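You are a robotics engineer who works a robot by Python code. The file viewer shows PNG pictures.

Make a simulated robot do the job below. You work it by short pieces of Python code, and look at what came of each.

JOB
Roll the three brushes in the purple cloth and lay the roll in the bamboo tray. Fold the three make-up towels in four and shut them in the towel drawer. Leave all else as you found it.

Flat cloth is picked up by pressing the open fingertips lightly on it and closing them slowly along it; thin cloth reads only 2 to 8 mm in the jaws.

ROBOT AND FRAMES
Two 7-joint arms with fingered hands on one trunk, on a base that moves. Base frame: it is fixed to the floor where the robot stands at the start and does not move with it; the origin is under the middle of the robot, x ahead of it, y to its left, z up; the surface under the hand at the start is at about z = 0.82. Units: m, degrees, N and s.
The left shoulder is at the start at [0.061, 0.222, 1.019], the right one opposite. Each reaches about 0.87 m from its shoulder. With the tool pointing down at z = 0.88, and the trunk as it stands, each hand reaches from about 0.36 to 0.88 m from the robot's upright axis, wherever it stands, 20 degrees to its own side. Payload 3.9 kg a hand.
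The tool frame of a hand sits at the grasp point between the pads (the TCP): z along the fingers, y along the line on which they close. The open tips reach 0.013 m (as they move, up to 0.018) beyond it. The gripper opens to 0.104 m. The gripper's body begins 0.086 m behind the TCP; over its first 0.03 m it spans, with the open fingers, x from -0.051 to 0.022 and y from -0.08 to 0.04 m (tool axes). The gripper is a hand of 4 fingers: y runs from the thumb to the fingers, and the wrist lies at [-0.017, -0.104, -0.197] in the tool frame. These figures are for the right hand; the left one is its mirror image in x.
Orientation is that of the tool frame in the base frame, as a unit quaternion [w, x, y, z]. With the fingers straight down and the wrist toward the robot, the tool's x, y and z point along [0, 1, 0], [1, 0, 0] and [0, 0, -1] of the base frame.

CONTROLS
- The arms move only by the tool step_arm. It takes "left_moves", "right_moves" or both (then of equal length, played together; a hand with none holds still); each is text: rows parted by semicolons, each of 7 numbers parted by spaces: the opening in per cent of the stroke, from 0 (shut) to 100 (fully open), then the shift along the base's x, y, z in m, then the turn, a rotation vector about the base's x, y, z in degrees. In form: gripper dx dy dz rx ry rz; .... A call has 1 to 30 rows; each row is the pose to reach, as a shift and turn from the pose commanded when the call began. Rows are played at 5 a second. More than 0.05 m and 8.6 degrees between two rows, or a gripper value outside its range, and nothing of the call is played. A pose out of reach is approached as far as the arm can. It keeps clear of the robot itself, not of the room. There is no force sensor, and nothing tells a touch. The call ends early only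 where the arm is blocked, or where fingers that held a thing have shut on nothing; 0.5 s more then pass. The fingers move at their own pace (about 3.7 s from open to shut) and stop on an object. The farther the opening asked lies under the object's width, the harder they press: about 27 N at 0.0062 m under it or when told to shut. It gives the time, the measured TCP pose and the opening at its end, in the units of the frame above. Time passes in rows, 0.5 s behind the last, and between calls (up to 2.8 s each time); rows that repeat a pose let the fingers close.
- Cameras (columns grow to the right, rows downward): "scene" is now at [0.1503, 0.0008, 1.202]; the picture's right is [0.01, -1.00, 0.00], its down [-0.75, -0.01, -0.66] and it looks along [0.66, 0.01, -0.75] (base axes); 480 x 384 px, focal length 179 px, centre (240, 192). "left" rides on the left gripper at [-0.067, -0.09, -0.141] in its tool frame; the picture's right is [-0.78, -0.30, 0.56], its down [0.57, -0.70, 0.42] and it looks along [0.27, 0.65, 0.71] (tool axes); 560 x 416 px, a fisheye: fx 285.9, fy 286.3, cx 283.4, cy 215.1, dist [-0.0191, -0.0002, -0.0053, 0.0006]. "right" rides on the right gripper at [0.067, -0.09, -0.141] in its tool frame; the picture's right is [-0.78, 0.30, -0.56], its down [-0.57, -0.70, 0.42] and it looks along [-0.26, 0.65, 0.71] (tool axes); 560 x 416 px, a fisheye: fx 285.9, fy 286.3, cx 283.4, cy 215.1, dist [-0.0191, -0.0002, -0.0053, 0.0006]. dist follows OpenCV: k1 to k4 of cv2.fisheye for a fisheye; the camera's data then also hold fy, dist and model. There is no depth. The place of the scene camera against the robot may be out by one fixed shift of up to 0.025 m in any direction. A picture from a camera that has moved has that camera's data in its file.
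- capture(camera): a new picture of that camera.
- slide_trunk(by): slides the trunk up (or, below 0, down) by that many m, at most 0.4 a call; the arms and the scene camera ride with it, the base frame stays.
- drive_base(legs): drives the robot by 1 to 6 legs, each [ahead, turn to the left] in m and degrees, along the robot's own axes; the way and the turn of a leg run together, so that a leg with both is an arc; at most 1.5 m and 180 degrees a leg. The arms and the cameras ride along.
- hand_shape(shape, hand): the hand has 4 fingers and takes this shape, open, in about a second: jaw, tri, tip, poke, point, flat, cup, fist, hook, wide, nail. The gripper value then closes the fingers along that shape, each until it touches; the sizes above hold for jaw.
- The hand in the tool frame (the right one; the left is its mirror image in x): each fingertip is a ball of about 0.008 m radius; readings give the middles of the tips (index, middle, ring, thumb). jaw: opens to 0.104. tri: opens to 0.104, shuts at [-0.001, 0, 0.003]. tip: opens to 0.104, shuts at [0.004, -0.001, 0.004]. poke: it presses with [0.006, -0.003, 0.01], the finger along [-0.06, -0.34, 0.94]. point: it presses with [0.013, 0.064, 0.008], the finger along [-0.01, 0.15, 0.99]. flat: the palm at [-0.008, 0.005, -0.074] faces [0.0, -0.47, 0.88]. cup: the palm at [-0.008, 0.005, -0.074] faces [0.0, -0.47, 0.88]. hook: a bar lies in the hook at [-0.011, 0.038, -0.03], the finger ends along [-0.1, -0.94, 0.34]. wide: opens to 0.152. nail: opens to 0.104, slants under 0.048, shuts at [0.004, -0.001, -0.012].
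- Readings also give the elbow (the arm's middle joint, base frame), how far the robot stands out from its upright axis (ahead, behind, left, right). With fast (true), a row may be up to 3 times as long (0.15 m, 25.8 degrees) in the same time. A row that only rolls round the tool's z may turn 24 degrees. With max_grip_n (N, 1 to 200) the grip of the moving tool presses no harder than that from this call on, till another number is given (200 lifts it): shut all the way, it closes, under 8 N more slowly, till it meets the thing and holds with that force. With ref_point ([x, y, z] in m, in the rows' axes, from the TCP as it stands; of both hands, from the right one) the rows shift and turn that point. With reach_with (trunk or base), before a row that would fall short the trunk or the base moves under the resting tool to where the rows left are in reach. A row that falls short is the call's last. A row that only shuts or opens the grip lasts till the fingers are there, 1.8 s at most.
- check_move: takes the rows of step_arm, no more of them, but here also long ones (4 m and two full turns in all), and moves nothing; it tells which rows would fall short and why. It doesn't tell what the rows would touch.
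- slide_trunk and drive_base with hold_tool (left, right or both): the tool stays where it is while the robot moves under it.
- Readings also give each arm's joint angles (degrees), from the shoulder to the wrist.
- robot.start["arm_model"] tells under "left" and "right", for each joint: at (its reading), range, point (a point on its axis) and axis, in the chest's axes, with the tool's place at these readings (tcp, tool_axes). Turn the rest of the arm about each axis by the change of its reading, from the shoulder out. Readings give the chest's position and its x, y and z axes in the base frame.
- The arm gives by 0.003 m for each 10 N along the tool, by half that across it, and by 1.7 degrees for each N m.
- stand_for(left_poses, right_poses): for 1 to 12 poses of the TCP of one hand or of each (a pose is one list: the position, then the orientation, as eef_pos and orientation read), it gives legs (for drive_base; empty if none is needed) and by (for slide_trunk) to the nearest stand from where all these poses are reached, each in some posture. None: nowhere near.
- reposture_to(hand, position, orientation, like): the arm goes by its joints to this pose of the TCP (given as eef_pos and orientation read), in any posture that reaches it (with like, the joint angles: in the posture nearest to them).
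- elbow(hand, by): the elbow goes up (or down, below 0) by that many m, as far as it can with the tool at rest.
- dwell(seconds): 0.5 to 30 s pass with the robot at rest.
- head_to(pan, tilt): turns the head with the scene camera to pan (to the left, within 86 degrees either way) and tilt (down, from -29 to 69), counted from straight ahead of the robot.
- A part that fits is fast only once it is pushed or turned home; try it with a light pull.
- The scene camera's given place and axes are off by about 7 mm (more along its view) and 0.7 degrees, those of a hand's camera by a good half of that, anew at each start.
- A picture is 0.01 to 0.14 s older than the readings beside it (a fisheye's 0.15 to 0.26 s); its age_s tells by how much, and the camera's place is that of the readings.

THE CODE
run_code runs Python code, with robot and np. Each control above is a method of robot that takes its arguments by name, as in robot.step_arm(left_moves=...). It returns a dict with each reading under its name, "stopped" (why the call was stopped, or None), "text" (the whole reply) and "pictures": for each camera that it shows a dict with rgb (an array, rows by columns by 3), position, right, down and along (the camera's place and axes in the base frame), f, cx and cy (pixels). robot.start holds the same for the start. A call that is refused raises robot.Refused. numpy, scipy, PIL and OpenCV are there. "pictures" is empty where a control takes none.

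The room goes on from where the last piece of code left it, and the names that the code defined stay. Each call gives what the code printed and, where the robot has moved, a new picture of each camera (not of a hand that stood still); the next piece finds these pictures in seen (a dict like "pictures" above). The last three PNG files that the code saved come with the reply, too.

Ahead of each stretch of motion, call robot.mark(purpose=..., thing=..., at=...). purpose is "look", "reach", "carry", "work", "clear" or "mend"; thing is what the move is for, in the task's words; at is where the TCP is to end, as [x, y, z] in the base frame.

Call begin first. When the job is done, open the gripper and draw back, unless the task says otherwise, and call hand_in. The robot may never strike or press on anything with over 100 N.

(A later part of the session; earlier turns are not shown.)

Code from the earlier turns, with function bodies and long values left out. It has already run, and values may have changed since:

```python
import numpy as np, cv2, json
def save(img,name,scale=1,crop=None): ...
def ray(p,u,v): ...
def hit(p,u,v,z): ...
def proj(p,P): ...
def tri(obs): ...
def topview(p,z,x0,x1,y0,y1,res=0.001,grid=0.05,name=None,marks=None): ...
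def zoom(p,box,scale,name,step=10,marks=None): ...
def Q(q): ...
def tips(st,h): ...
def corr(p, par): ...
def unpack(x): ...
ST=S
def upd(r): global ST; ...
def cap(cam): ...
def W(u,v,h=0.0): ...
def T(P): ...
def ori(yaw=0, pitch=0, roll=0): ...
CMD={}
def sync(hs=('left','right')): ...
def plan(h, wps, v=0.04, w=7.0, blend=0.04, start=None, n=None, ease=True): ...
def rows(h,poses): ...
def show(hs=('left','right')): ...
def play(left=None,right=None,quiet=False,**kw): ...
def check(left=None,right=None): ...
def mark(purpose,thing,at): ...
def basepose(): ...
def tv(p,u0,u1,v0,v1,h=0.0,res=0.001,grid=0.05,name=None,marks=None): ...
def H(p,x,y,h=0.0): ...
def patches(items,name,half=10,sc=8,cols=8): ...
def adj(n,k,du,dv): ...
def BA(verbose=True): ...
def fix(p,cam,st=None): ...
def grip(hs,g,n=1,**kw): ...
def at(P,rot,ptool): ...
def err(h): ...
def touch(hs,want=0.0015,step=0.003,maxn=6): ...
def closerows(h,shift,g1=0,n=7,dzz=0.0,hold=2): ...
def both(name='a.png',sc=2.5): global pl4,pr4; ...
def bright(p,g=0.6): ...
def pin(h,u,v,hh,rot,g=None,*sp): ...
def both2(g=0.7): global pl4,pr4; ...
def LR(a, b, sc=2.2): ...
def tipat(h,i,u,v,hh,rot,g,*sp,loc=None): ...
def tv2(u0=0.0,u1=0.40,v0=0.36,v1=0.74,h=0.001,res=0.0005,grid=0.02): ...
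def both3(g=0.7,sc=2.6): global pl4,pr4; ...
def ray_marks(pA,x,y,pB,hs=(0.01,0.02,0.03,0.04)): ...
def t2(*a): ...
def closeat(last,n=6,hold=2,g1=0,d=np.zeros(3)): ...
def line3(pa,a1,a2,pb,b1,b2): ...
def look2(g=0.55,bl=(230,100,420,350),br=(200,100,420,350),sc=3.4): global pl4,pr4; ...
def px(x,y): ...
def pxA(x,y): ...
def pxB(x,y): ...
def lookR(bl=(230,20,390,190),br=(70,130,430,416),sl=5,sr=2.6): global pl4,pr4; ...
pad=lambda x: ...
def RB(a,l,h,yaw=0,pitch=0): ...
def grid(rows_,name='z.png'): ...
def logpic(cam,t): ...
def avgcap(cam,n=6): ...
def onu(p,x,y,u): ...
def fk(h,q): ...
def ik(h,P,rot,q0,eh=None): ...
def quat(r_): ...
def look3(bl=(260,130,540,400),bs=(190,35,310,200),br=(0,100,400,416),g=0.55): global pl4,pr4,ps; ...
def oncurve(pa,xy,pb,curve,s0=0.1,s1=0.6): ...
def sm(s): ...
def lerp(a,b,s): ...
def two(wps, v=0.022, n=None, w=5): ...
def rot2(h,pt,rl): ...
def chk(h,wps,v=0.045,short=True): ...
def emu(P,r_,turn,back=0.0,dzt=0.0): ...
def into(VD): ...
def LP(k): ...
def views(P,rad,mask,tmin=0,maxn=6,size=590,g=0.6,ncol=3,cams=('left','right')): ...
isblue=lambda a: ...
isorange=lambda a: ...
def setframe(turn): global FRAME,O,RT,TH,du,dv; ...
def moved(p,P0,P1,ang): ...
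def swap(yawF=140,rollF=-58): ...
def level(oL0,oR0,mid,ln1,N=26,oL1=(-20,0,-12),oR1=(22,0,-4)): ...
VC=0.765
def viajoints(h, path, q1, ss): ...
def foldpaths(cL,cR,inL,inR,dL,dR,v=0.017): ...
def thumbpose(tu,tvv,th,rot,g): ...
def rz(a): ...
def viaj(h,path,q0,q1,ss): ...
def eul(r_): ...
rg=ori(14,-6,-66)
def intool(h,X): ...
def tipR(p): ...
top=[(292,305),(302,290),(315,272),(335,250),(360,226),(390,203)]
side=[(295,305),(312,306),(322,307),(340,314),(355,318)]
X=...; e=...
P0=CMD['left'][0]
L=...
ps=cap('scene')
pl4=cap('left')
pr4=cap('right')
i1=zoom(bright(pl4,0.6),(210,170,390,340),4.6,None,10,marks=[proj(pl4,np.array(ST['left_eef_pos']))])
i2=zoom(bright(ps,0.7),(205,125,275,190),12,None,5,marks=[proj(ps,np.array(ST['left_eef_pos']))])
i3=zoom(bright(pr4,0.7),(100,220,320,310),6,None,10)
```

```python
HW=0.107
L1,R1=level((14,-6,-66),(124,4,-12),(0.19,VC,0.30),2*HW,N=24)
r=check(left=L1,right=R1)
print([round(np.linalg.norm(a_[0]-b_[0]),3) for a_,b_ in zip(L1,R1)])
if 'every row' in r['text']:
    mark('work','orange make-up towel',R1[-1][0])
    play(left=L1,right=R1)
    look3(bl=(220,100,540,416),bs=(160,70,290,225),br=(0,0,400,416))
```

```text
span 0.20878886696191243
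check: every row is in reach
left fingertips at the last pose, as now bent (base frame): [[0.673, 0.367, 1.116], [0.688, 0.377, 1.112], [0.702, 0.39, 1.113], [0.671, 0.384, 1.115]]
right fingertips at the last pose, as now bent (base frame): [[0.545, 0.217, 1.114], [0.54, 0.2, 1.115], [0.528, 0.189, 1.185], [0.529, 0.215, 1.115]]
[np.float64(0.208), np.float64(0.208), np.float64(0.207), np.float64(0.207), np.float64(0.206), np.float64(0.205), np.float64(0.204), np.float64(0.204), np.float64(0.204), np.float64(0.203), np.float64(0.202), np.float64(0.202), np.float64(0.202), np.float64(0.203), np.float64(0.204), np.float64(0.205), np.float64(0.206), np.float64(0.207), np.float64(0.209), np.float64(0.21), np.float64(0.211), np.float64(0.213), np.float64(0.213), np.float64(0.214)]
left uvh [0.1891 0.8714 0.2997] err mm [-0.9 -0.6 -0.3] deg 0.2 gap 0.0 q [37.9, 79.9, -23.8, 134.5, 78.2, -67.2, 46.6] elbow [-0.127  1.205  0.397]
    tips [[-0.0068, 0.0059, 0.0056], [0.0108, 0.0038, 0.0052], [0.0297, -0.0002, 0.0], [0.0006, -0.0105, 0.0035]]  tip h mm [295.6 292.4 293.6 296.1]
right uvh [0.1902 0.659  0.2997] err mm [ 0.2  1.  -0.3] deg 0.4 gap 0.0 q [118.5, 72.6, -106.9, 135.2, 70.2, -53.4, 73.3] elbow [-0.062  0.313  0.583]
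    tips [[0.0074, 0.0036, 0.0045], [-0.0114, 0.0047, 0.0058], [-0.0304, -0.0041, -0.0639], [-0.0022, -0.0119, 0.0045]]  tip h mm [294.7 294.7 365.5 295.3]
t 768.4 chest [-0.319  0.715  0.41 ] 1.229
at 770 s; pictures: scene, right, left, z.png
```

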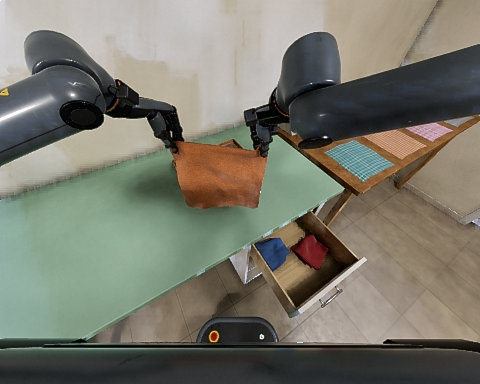

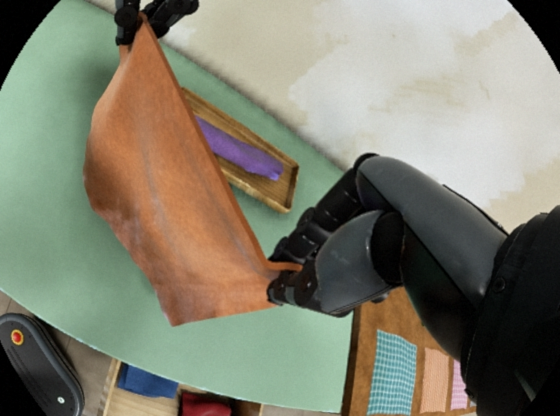

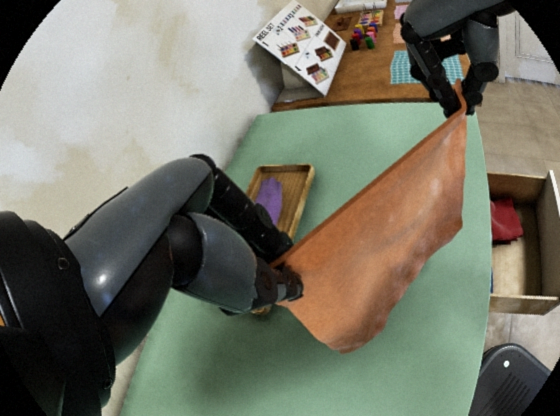

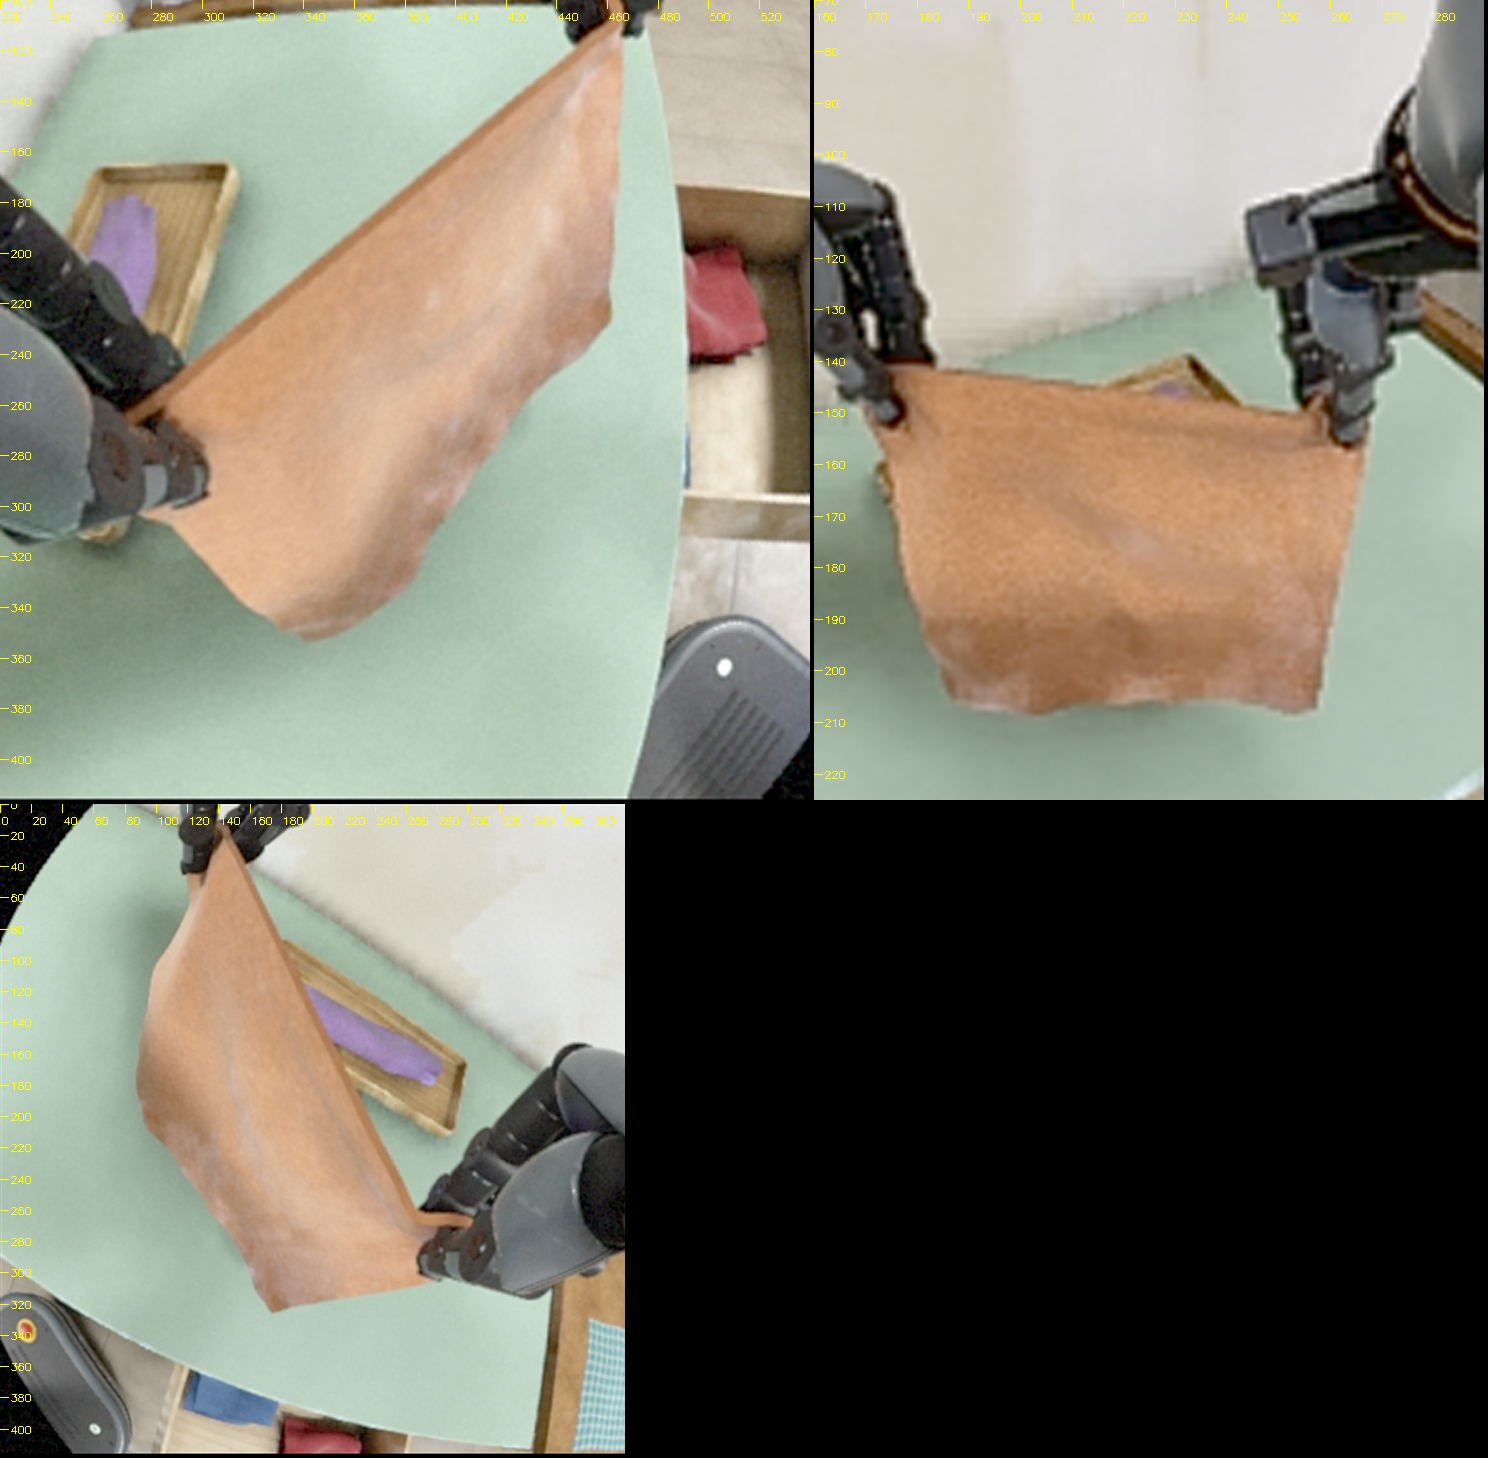

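```python
print('BR',t2((pl4,461,225),(ps,257.5,208),(pr4,175,326)),'BL',t2((pl4,340,353),(ps,186,205)))
a_,b_=two([(0.185,0.245,0,-12,-4),(0.215,0.222,1,-11,-4),(0.275,0.208,2,-10,-3)],v=0.016)
r=check(left=a_,right=b_)
if 'every row' in r['text']:
    mark('work','orange make-up towel',b_[-1][0])
    play(left=a_,right=b_)
    ps=avgcap('scene',4); pl4=avgcap('left',4); pr4=avgcap('right',4)
    ims=[tv(bright(p,0.8),0.10,0.36,0.60,0.94,h=0.002,res=0.00056,grid=0.02) for p in (pl4,ps,pr4)]
    grid([ims,[zoom(bright(pl4,0.7),(250,100,540,416),2.2,None,20),zoom(bright(pr4,0.7),(20,0,340,400),1.8,None,20)]],'z.png')
```

```text
BR (array([0.1713, 0.6462, 0.0658]), array([[-1.9,  1.4],
       [ 1.3, -1.4],
       [-3.9,  1.5]])) BL (array([0.1819, 0.9011, 0.0587]), array([[-0.5,  1.5],
       [ 0.6, -0.3]]))
check: every row is in reach
left fingertips at the last pose, as now bent (base frame): [[0.738, 0.312, 1.024], [0.753, 0.323, 1.021], [0.767, 0.335, 1.023], [0.737, 0.329, 1.023]]
right fingertips at the last pose, as now bent (base frame): [[0.61, 0.163, 1.023], [0.606, 0.145, 1.022], [0.591, 0.135, 1.093], [0.594, 0.159, 1.023]]
left uvh [0.2744 0.8712 0.2074] err mm [-0.6 -0.8 -0.6] deg 0.5 gap 0.0 q [40.5, 65.1, -38.9, 117.7, 61.4, -61.4, 39.1] elbow [-0.084  1.171  0.338]
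    tips [[-0.0068, 0.0059, 0.0056], [0.0108, 0.0038, 0.0052], [0.0297, -0.0002, 0.0], [0.0001, -0.0088, 0.0047]]  tip h mm [203.2 200.6 202.5 202.5]
right uvh [0.2751 0.6599 0.2081] err mm [0.1 1.9 0.1] deg 0.2 gap 0.0 q [105.1, 60.8, -111.8, 117.9, 54.2, -42.6, 76.7] elbow [-0.006  0.342  0.535]
    tips [[0.0074, 0.0036, 0.0045], [-0.0114, 0.0047, 0.0058], [-0.0304, -0.0041, -0.0639], [-0.0022, -0.0119, 0.0045]]  tip h mm [203.3 203.2 273.6 203.4]
t 773.7 chest [-0.319  0.715  0.41 ] 1.2292
at 774 s; pictures: scene, right, left, z.png
```

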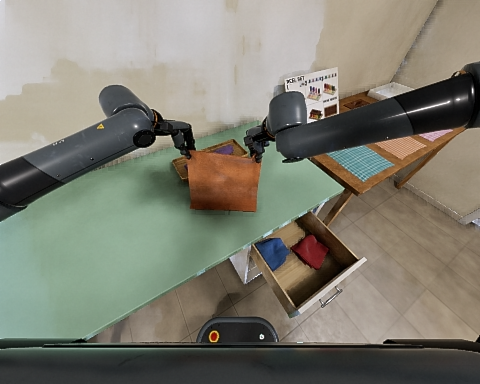

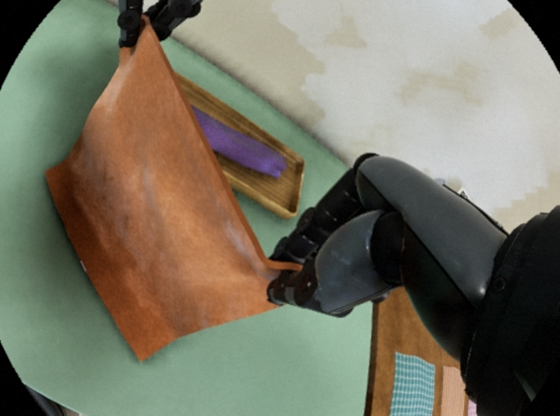

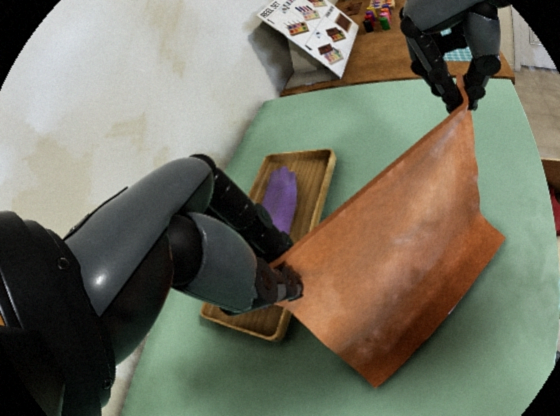

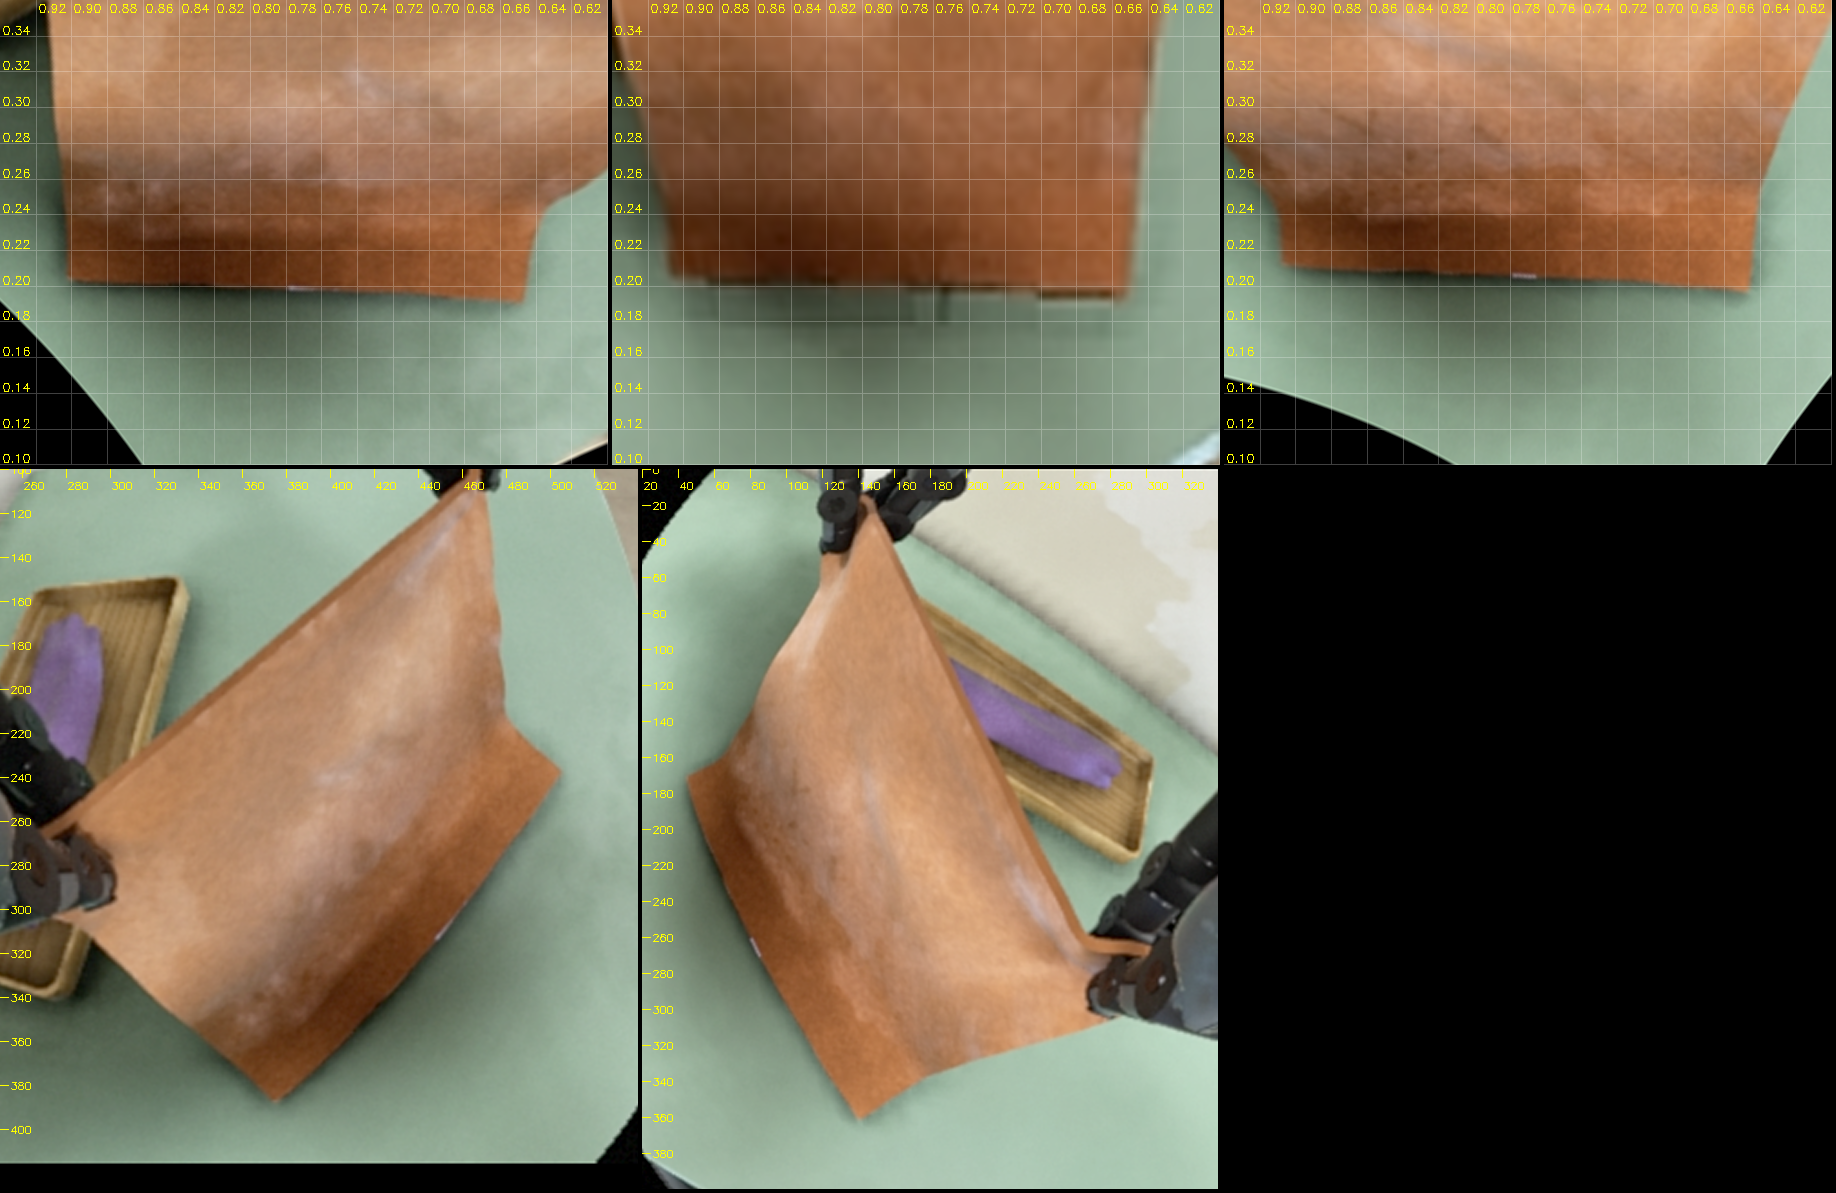

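```python
cL=(0.206,0.904); cR=(0.195,0.647)
dL=[(0.135,0.135,6,-8,0),(0.113,0.105,18,-5,0),(0.078,0.072,31,-2,0),(0.037,0.040,40,-2,0)]
dR=[(0.135,0.143,6,-3,0),(0.110,0.112,18,-2,0),(0.072,0.077,31,0,0),(0.028,0.043,40,0,0)]
wl,wr=foldpaths(cL,cR,0.023,0.020,dL,dR)
a_=plan('left',wl,v=0.017,w=5); b_=plan('right',wr,v=0.017,w=5,n=len(a_))
print([T(x[0]).round(3) for x in wl],[T(x[0]).round(3) for x in wr])
r=check(left=a_,right=b_)
if 'every row' in r['text']:
    mark('work','orange make-up towel',b_[-1][0])
    play(left=a_,right=b_)
    ps=avgcap('scene',4); pl4=avgcap('left',4); pr4=avgcap('right',4)
    ims=[tv(bright(p,0.8),0.14,0.40,0.60,0.94,h=h_,res=0.00056,grid=0.02) for p,h_ in ((pl4,0.002),(ps,0.01),(pr4,0.002))]
    grid([ims,[zoom(bright(pl4,0.7),(220,60,540,380),2.6,None,20),zoom(bright(pr4,0.7),(20,20,360,380),2.3,None,20)]],'z.png')
```

```text
[array([0.34 , 0.875, 0.135]), array([0.318, 0.876, 0.105]), array([0.283, 0.878, 0.072]), array([0.242, 0.879, 0.04 ])] [array([0.331, 0.661, 0.143]), array([0.306, 0.662, 0.112]), array([0.268, 0.664, 0.077]), array([0.224, 0.666, 0.043])]
check: every row is in reach
left fingertips at the last pose, as now bent (base frame): [[0.72, 0.338, 0.858], [0.734, 0.348, 0.86], [0.746, 0.363, 0.865], [0.721, 0.353, 0.851]]
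right fingertips at the last pose, as now bent (base frame): [[0.578, 0.2, 0.859], [0.573, 0.183, 0.863], [0.525, 0.199, 0.916], [0.563, 0.195, 0.853]]
left uvh [0.2417 0.8795 0.0397] err mm [-0.3  0.  -0.3] deg 0.3 gap 0.0 q [-9.1, 29.7, -27.5, 105.4, -33.6, -14.5, 46.0] elbow [-0.272  1.069  0.152]
    tips [[-0.0068, 0.0059, 0.0056], [0.0108, 0.0038, 0.0052], [0.0297, -0.0002, 0.0], [0.0001, -0.0088, 0.0047]]  tip h mm [37.6 40.1 45.4 30.8]
right uvh [0.2239 0.6675 0.0431] err mm [0.  1.7 0.1] deg 0.5 gap 0.0 q [64.9, 47.2, -115.4, 107.2, -32.0, -72.8, 117.8] elbow [0.003 0.343 0.339]
    tips [[0.0074, 0.0036, 0.0045], [-0.0114, 0.0047, 0.0058], [-0.0304, -0.0041, -0.0639], [-0.0022, -0.0119, 0.0045]]  tip h mm [40.1 44.1 96.9 33.1]
t 777.8 chest [-0.319  0.715  0.41 ] 1.2291
at 778 s; pictures: scene, right, left, z.png
```

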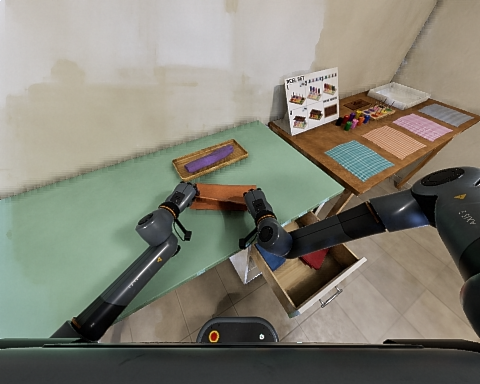

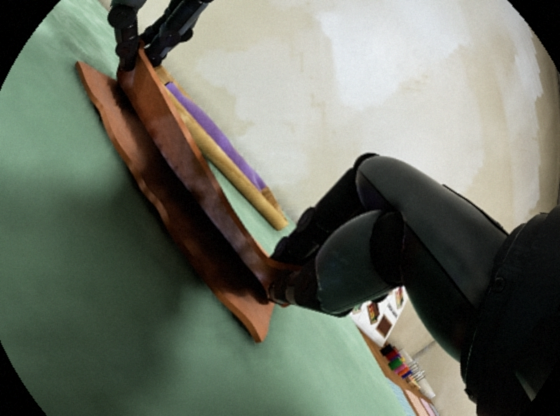

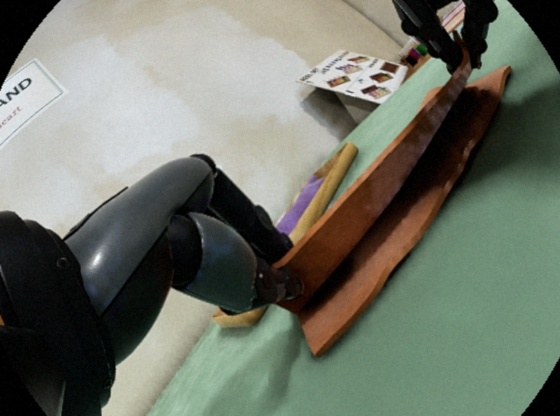

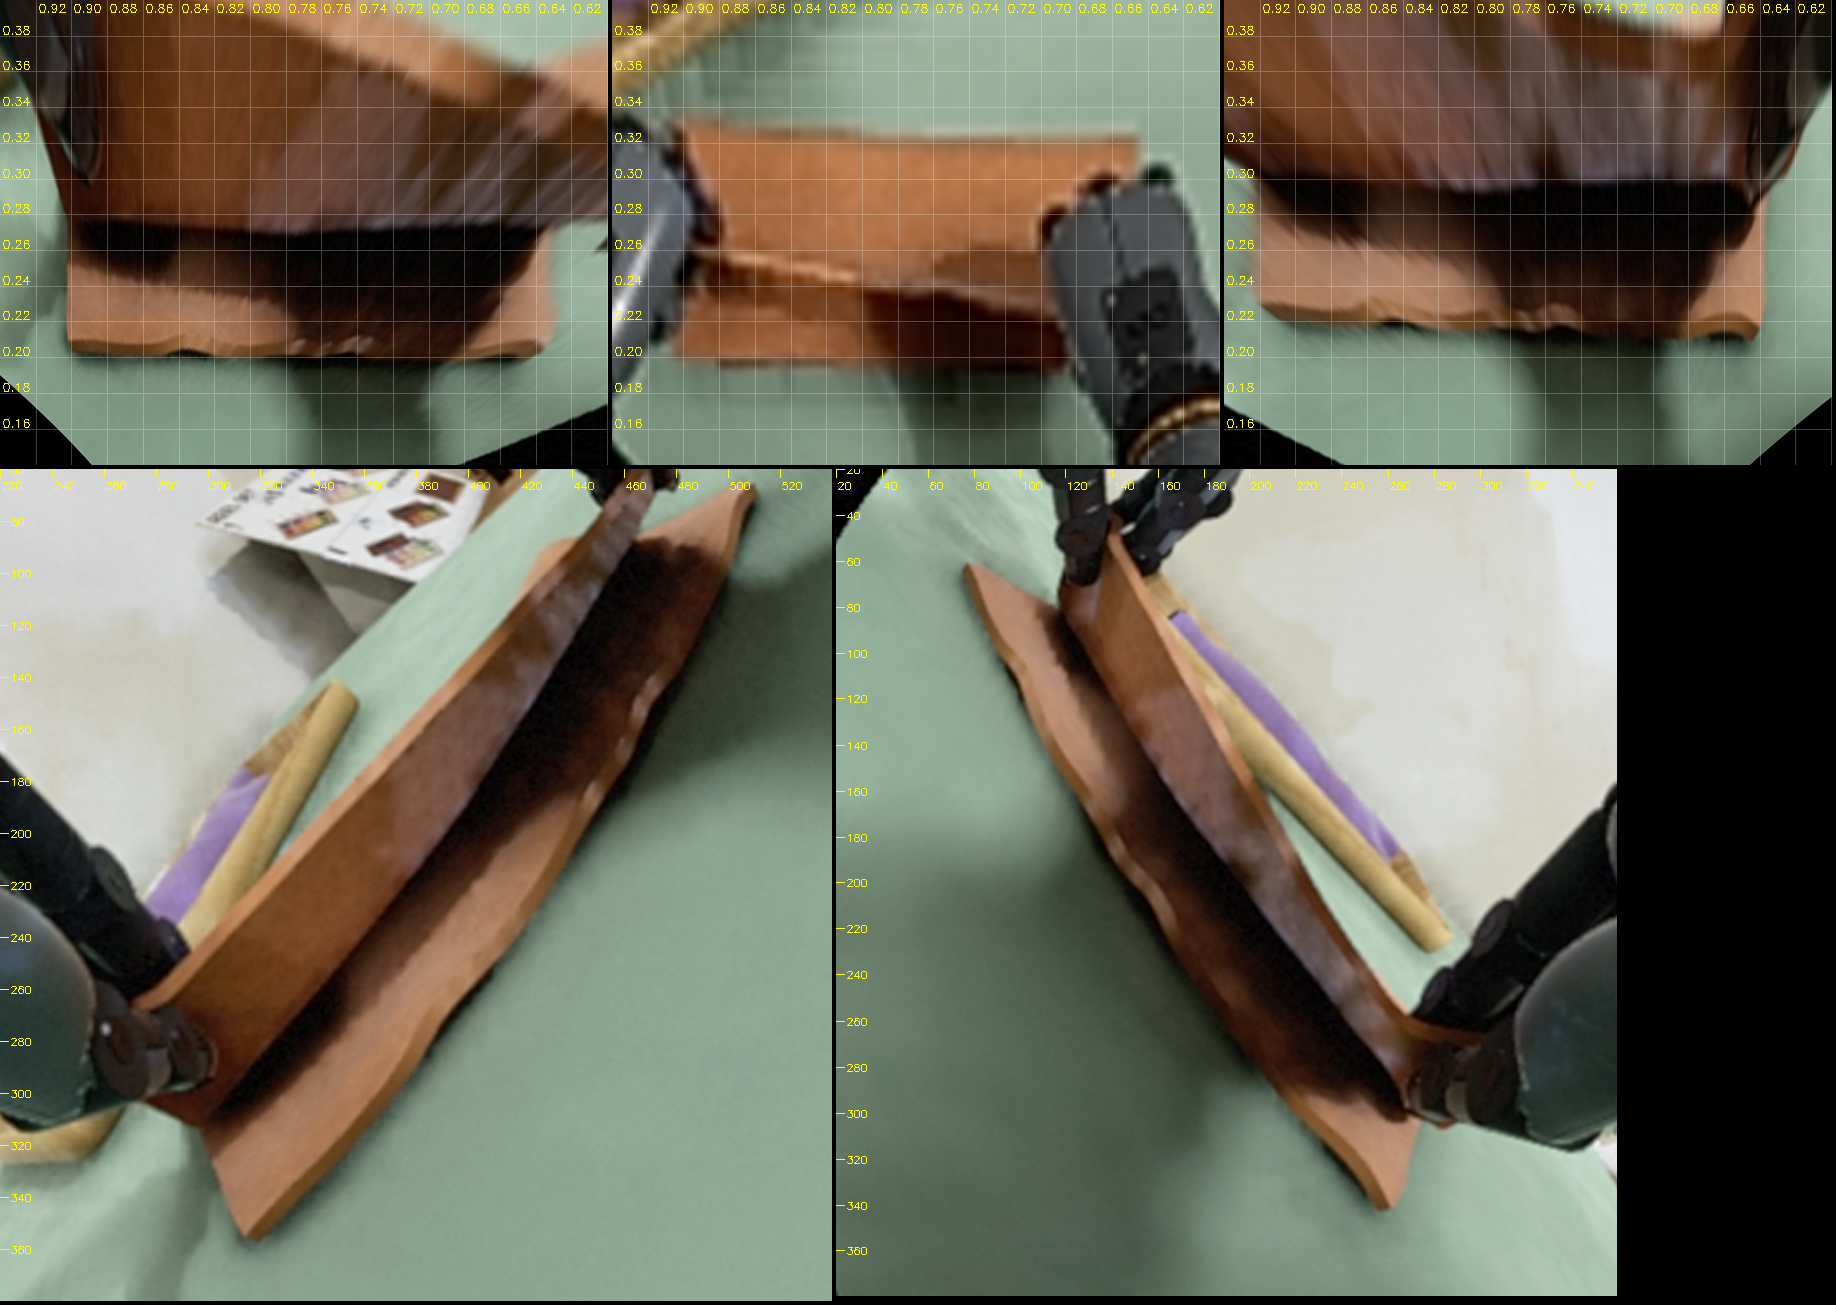

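```python
dL1=[(0.029,0.033,42,-2,0)]; dR1=[(0.018,0.035,42,0,0)]
dL2=[(0.019,0.032,42,-2,22)]; dR2=[(0.008,0.034,42,0,22)]
dL3=[(-0.028,0.040,42,-2,30),(-0.055,0.14,20,-4,40,0.065)]; dR3=[(-0.036,0.042,42,0,30),(-0.035,0.14,18,0,50,-0.01)]
a_=[];b_=[]
for dl,dr,n_,v_ in ((dL1,dR1,2,0.01),(dL2,dR2,4,0.01),(dL3,dR3,None,0.022)):
    wl,wr=foldpaths(cL,cR,0.023,0.020,dl,dr)
    x=plan('left',wl,v=v_,n=n_,start=a_[-1] if a_ else None); y=plan('right',wr,v=v_,n=len(x),start=b_[-1] if b_ else None)
    a_+=x;b_+=y
r=check(left=a_,right=b_); print(len(a_))
if 'every row' in r['text']:
    mark('clear','orange make-up towel',b_[-1][0])
    play(left=a_,right=b_)
    ps=avgcap('scene',6); pl4=avgcap('left',4); pr4=avgcap('right',4)
    ims=[tv(bright(p,0.8),0.14,0.40,0.60,0.94,h=h_,res=0.00056,grid=0.02) for p,h_ in ((pl4,0.008),(ps,0.008),(pr4,0.008))]
    grid([ims,[zoom(bright(pl4,0.7),(220,60,540,380),2.6,None,20),zoom(bright(pr4,0.7),(20,20,360,380),2.3,None,20)]],'z.png')
```

```text
check: every row is in reach
left fingertips at the last pose, as now bent (base frame): [[0.695, 0.449, 0.956], [0.71, 0.459, 0.956], [0.724, 0.472, 0.961], [0.695, 0.465, 0.953]]
right fingertips at the last pose, as now bent (base frame): [[0.524, 0.236, 0.955], [0.519, 0.219, 0.956], [0.488, 0.218, 1.022], [0.508, 0.233, 0.952]]
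16
left uvh [0.1523 0.9486 0.1397] err mm [-0.6  0.3 -0.3] deg 0.2 gap 0.0412 q [-17.8, 82.2, -17.4, 138.5, 9.7, -29.9, 57.3] elbow [-0.269  1.223  0.361]
    tips [[-0.009, 0.0278, 0.0037], [0.0109, 0.0281, 0.0034], [0.0326, 0.0292, 0.0007], [0.0004, -0.029, 0.0018]]  tip h mm [144.7 146.1 150.  128.7]
right uvh [0.1603 0.6592 0.14  ] err mm [-0.2  0.7  0. ] deg 0.2 gap 0.0504 q [76.7, 65.9, -108.2, 137.6, 0.6, -65.8, 101.1] elbow [-0.024  0.29   0.429]
    tips [[0.0098, 0.0344, 0.0043], [-0.0109, 0.0346, 0.004], [-0.0308, -0.007, -0.0539], [0.0001, -0.0338, 0.0034]]  tip h mm [144.7 147.4 192.7 127. ]
t 781.4 chest [-0.319  0.715  0.41 ] 1.2293
at 781 s; pictures: scene, right, left, z.png
```

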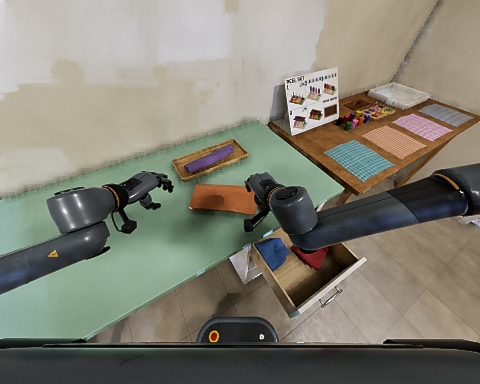

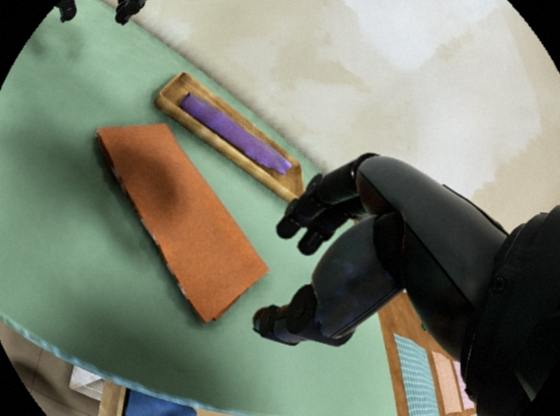

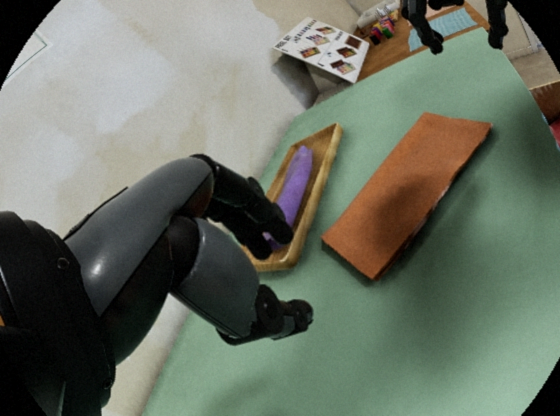

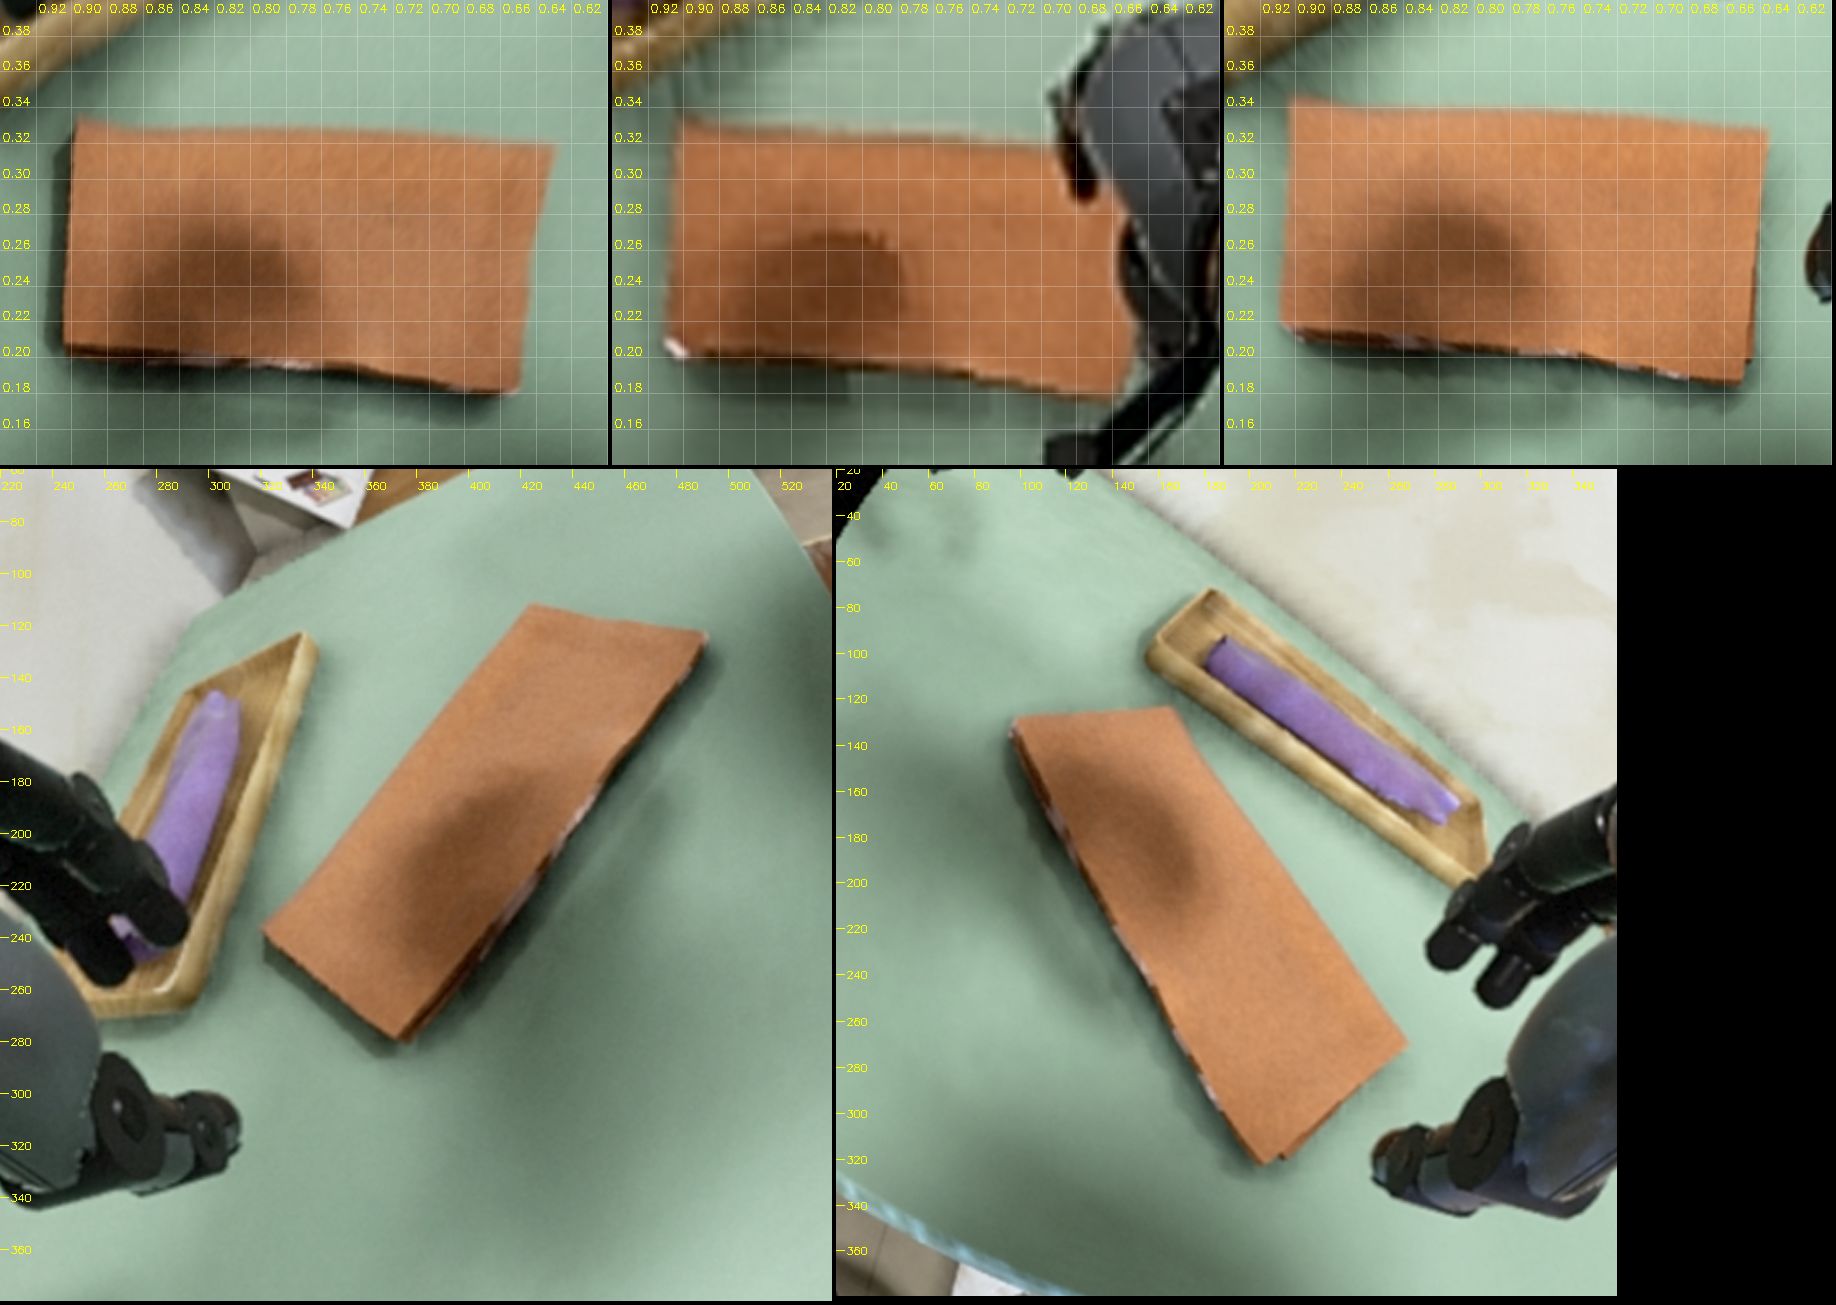

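```python
Pm=np.array([0.275,0.767]); rm=ori(86.5,1.2,0)
Rr=plan('right',[(W(0.25,0.745,0.10),ori(72,4,0),78),(W(*Pm,0.05),rm,82,0.02),(W(*Pm,0.0255),rm,82,0.009)],v=0.03)
r=check(right=Rr); print(len(Rr))
if 'every row' in r['text']:
    mark('reach','orange make-up towel',W(*Pm,0.0235))
    play(right=Rr)
    pl4=avgcap('left',3); pr4=avgcap('right',3)
    grid([[zoom(bright(pl4,0.7),(300,80,520,300),4,None,20),zoom(bright(pr4,0.7),(80,100,400,416),2.8,None,20)]],'z.png')
```

```text
check: every row is in reach
right fingertips at the last pose, as now bent (base frame): [[0.691, 0.272, 0.841], [0.706, 0.258, 0.841], [0.691, 0.214, 0.898], [0.651, 0.216, 0.841]]
16
right uvh [0.2754 0.7676 0.0261] err mm [0.4 0.6 0.6] deg 0.3 gap 0.0859 q [93.4, 22.9, -135.2, 64.7, 19.9, 31.3, 74.5] elbow [0.062 0.49  0.429]
    tips [[0.0113, 0.0492, 0.0039], [-0.011, 0.0509, 0.0049], [-0.0308, -0.007, -0.0539], [0.0003, -0.0513, 0.0024]]  tip h mm [23.1 22.2 79.8 22.7]
t 784.9 chest [-0.319  0.715  0.41 ] 1.2292
at 785 s; pictures: scene, right, z.png
```

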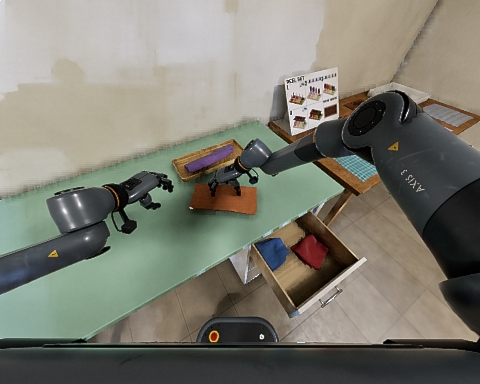

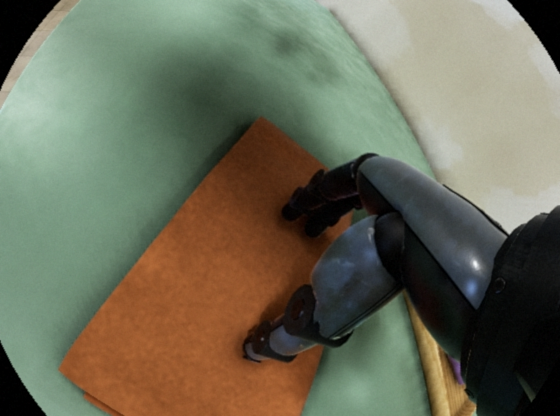

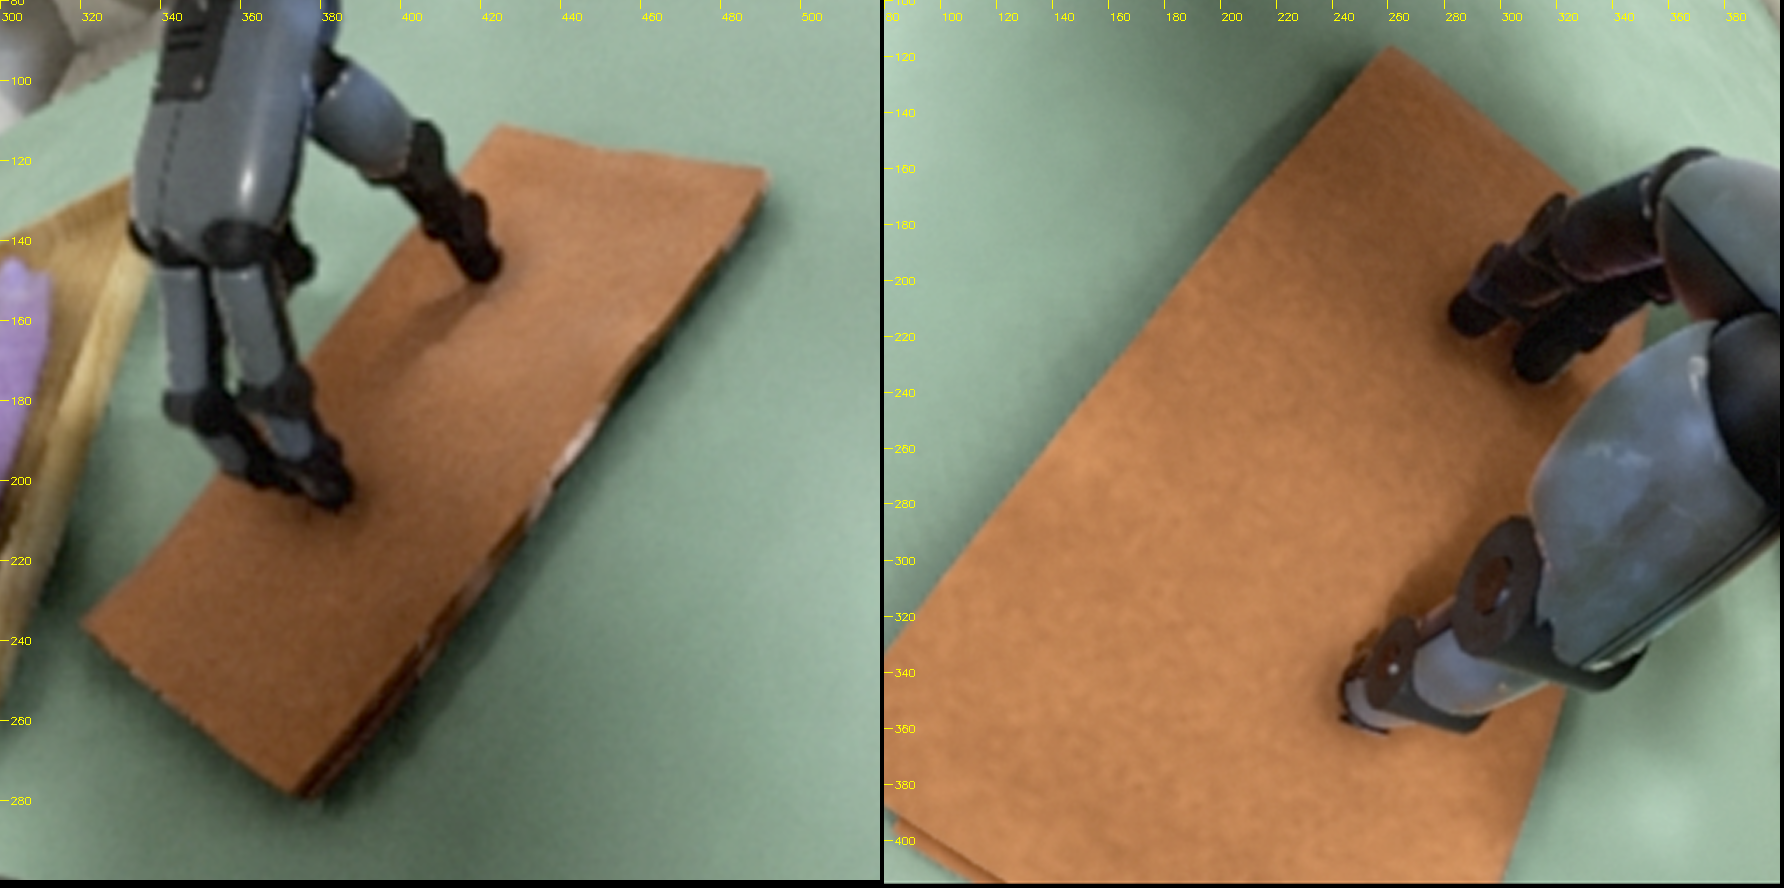

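```python
mark('work','orange make-up towel',W(*Pm,0.0235))
play(right=[(W(*Pm,0.0228),rm,82)],quiet=True); print(err('right'))
touch(['right'],want=0.0018,step=0.002,maxn=2); print(T(CMD['right'][0]),err('right'))
play(right=closerows('right',0,g1=0,n=14,hold=2),max_grip_n=22)
pl4=avgcap('left',3); pr4=avgcap('right',3)
grid([[zoom(bright(pl4,0.7),(310,90,490,270),5,None,20),zoom(bright(pr4,0.7),(80,100,400,416),2.8,None,20)]],'z.png')
```

```text
[0.0001 0.0008 0.002 ]
[0.275  0.767  0.0228] [0.0001 0.0008 0.002 ]
right uvh [0.2752 0.7686 0.025 ] err mm [0.2 1.6 2.2] deg 0.3 gap 0.0134 q [93.1, 22.7, -135.1, 64.5, 20.1, 31.3, 74.3] elbow [0.062 0.49  0.428]
    tips [[0.0079, 0.0154, 0.0043], [-0.0108, 0.0153, 0.0028], [-0.0299, -0.0048, -0.0649], [0.0002, -0.0061, 0.0006]]  tip h mm [21.  22.5 89.7 24.3]
t 791.0 chest [-0.319  0.715  0.41 ] 1.2293
at 791 s; pictures: scene, right, z.png
```

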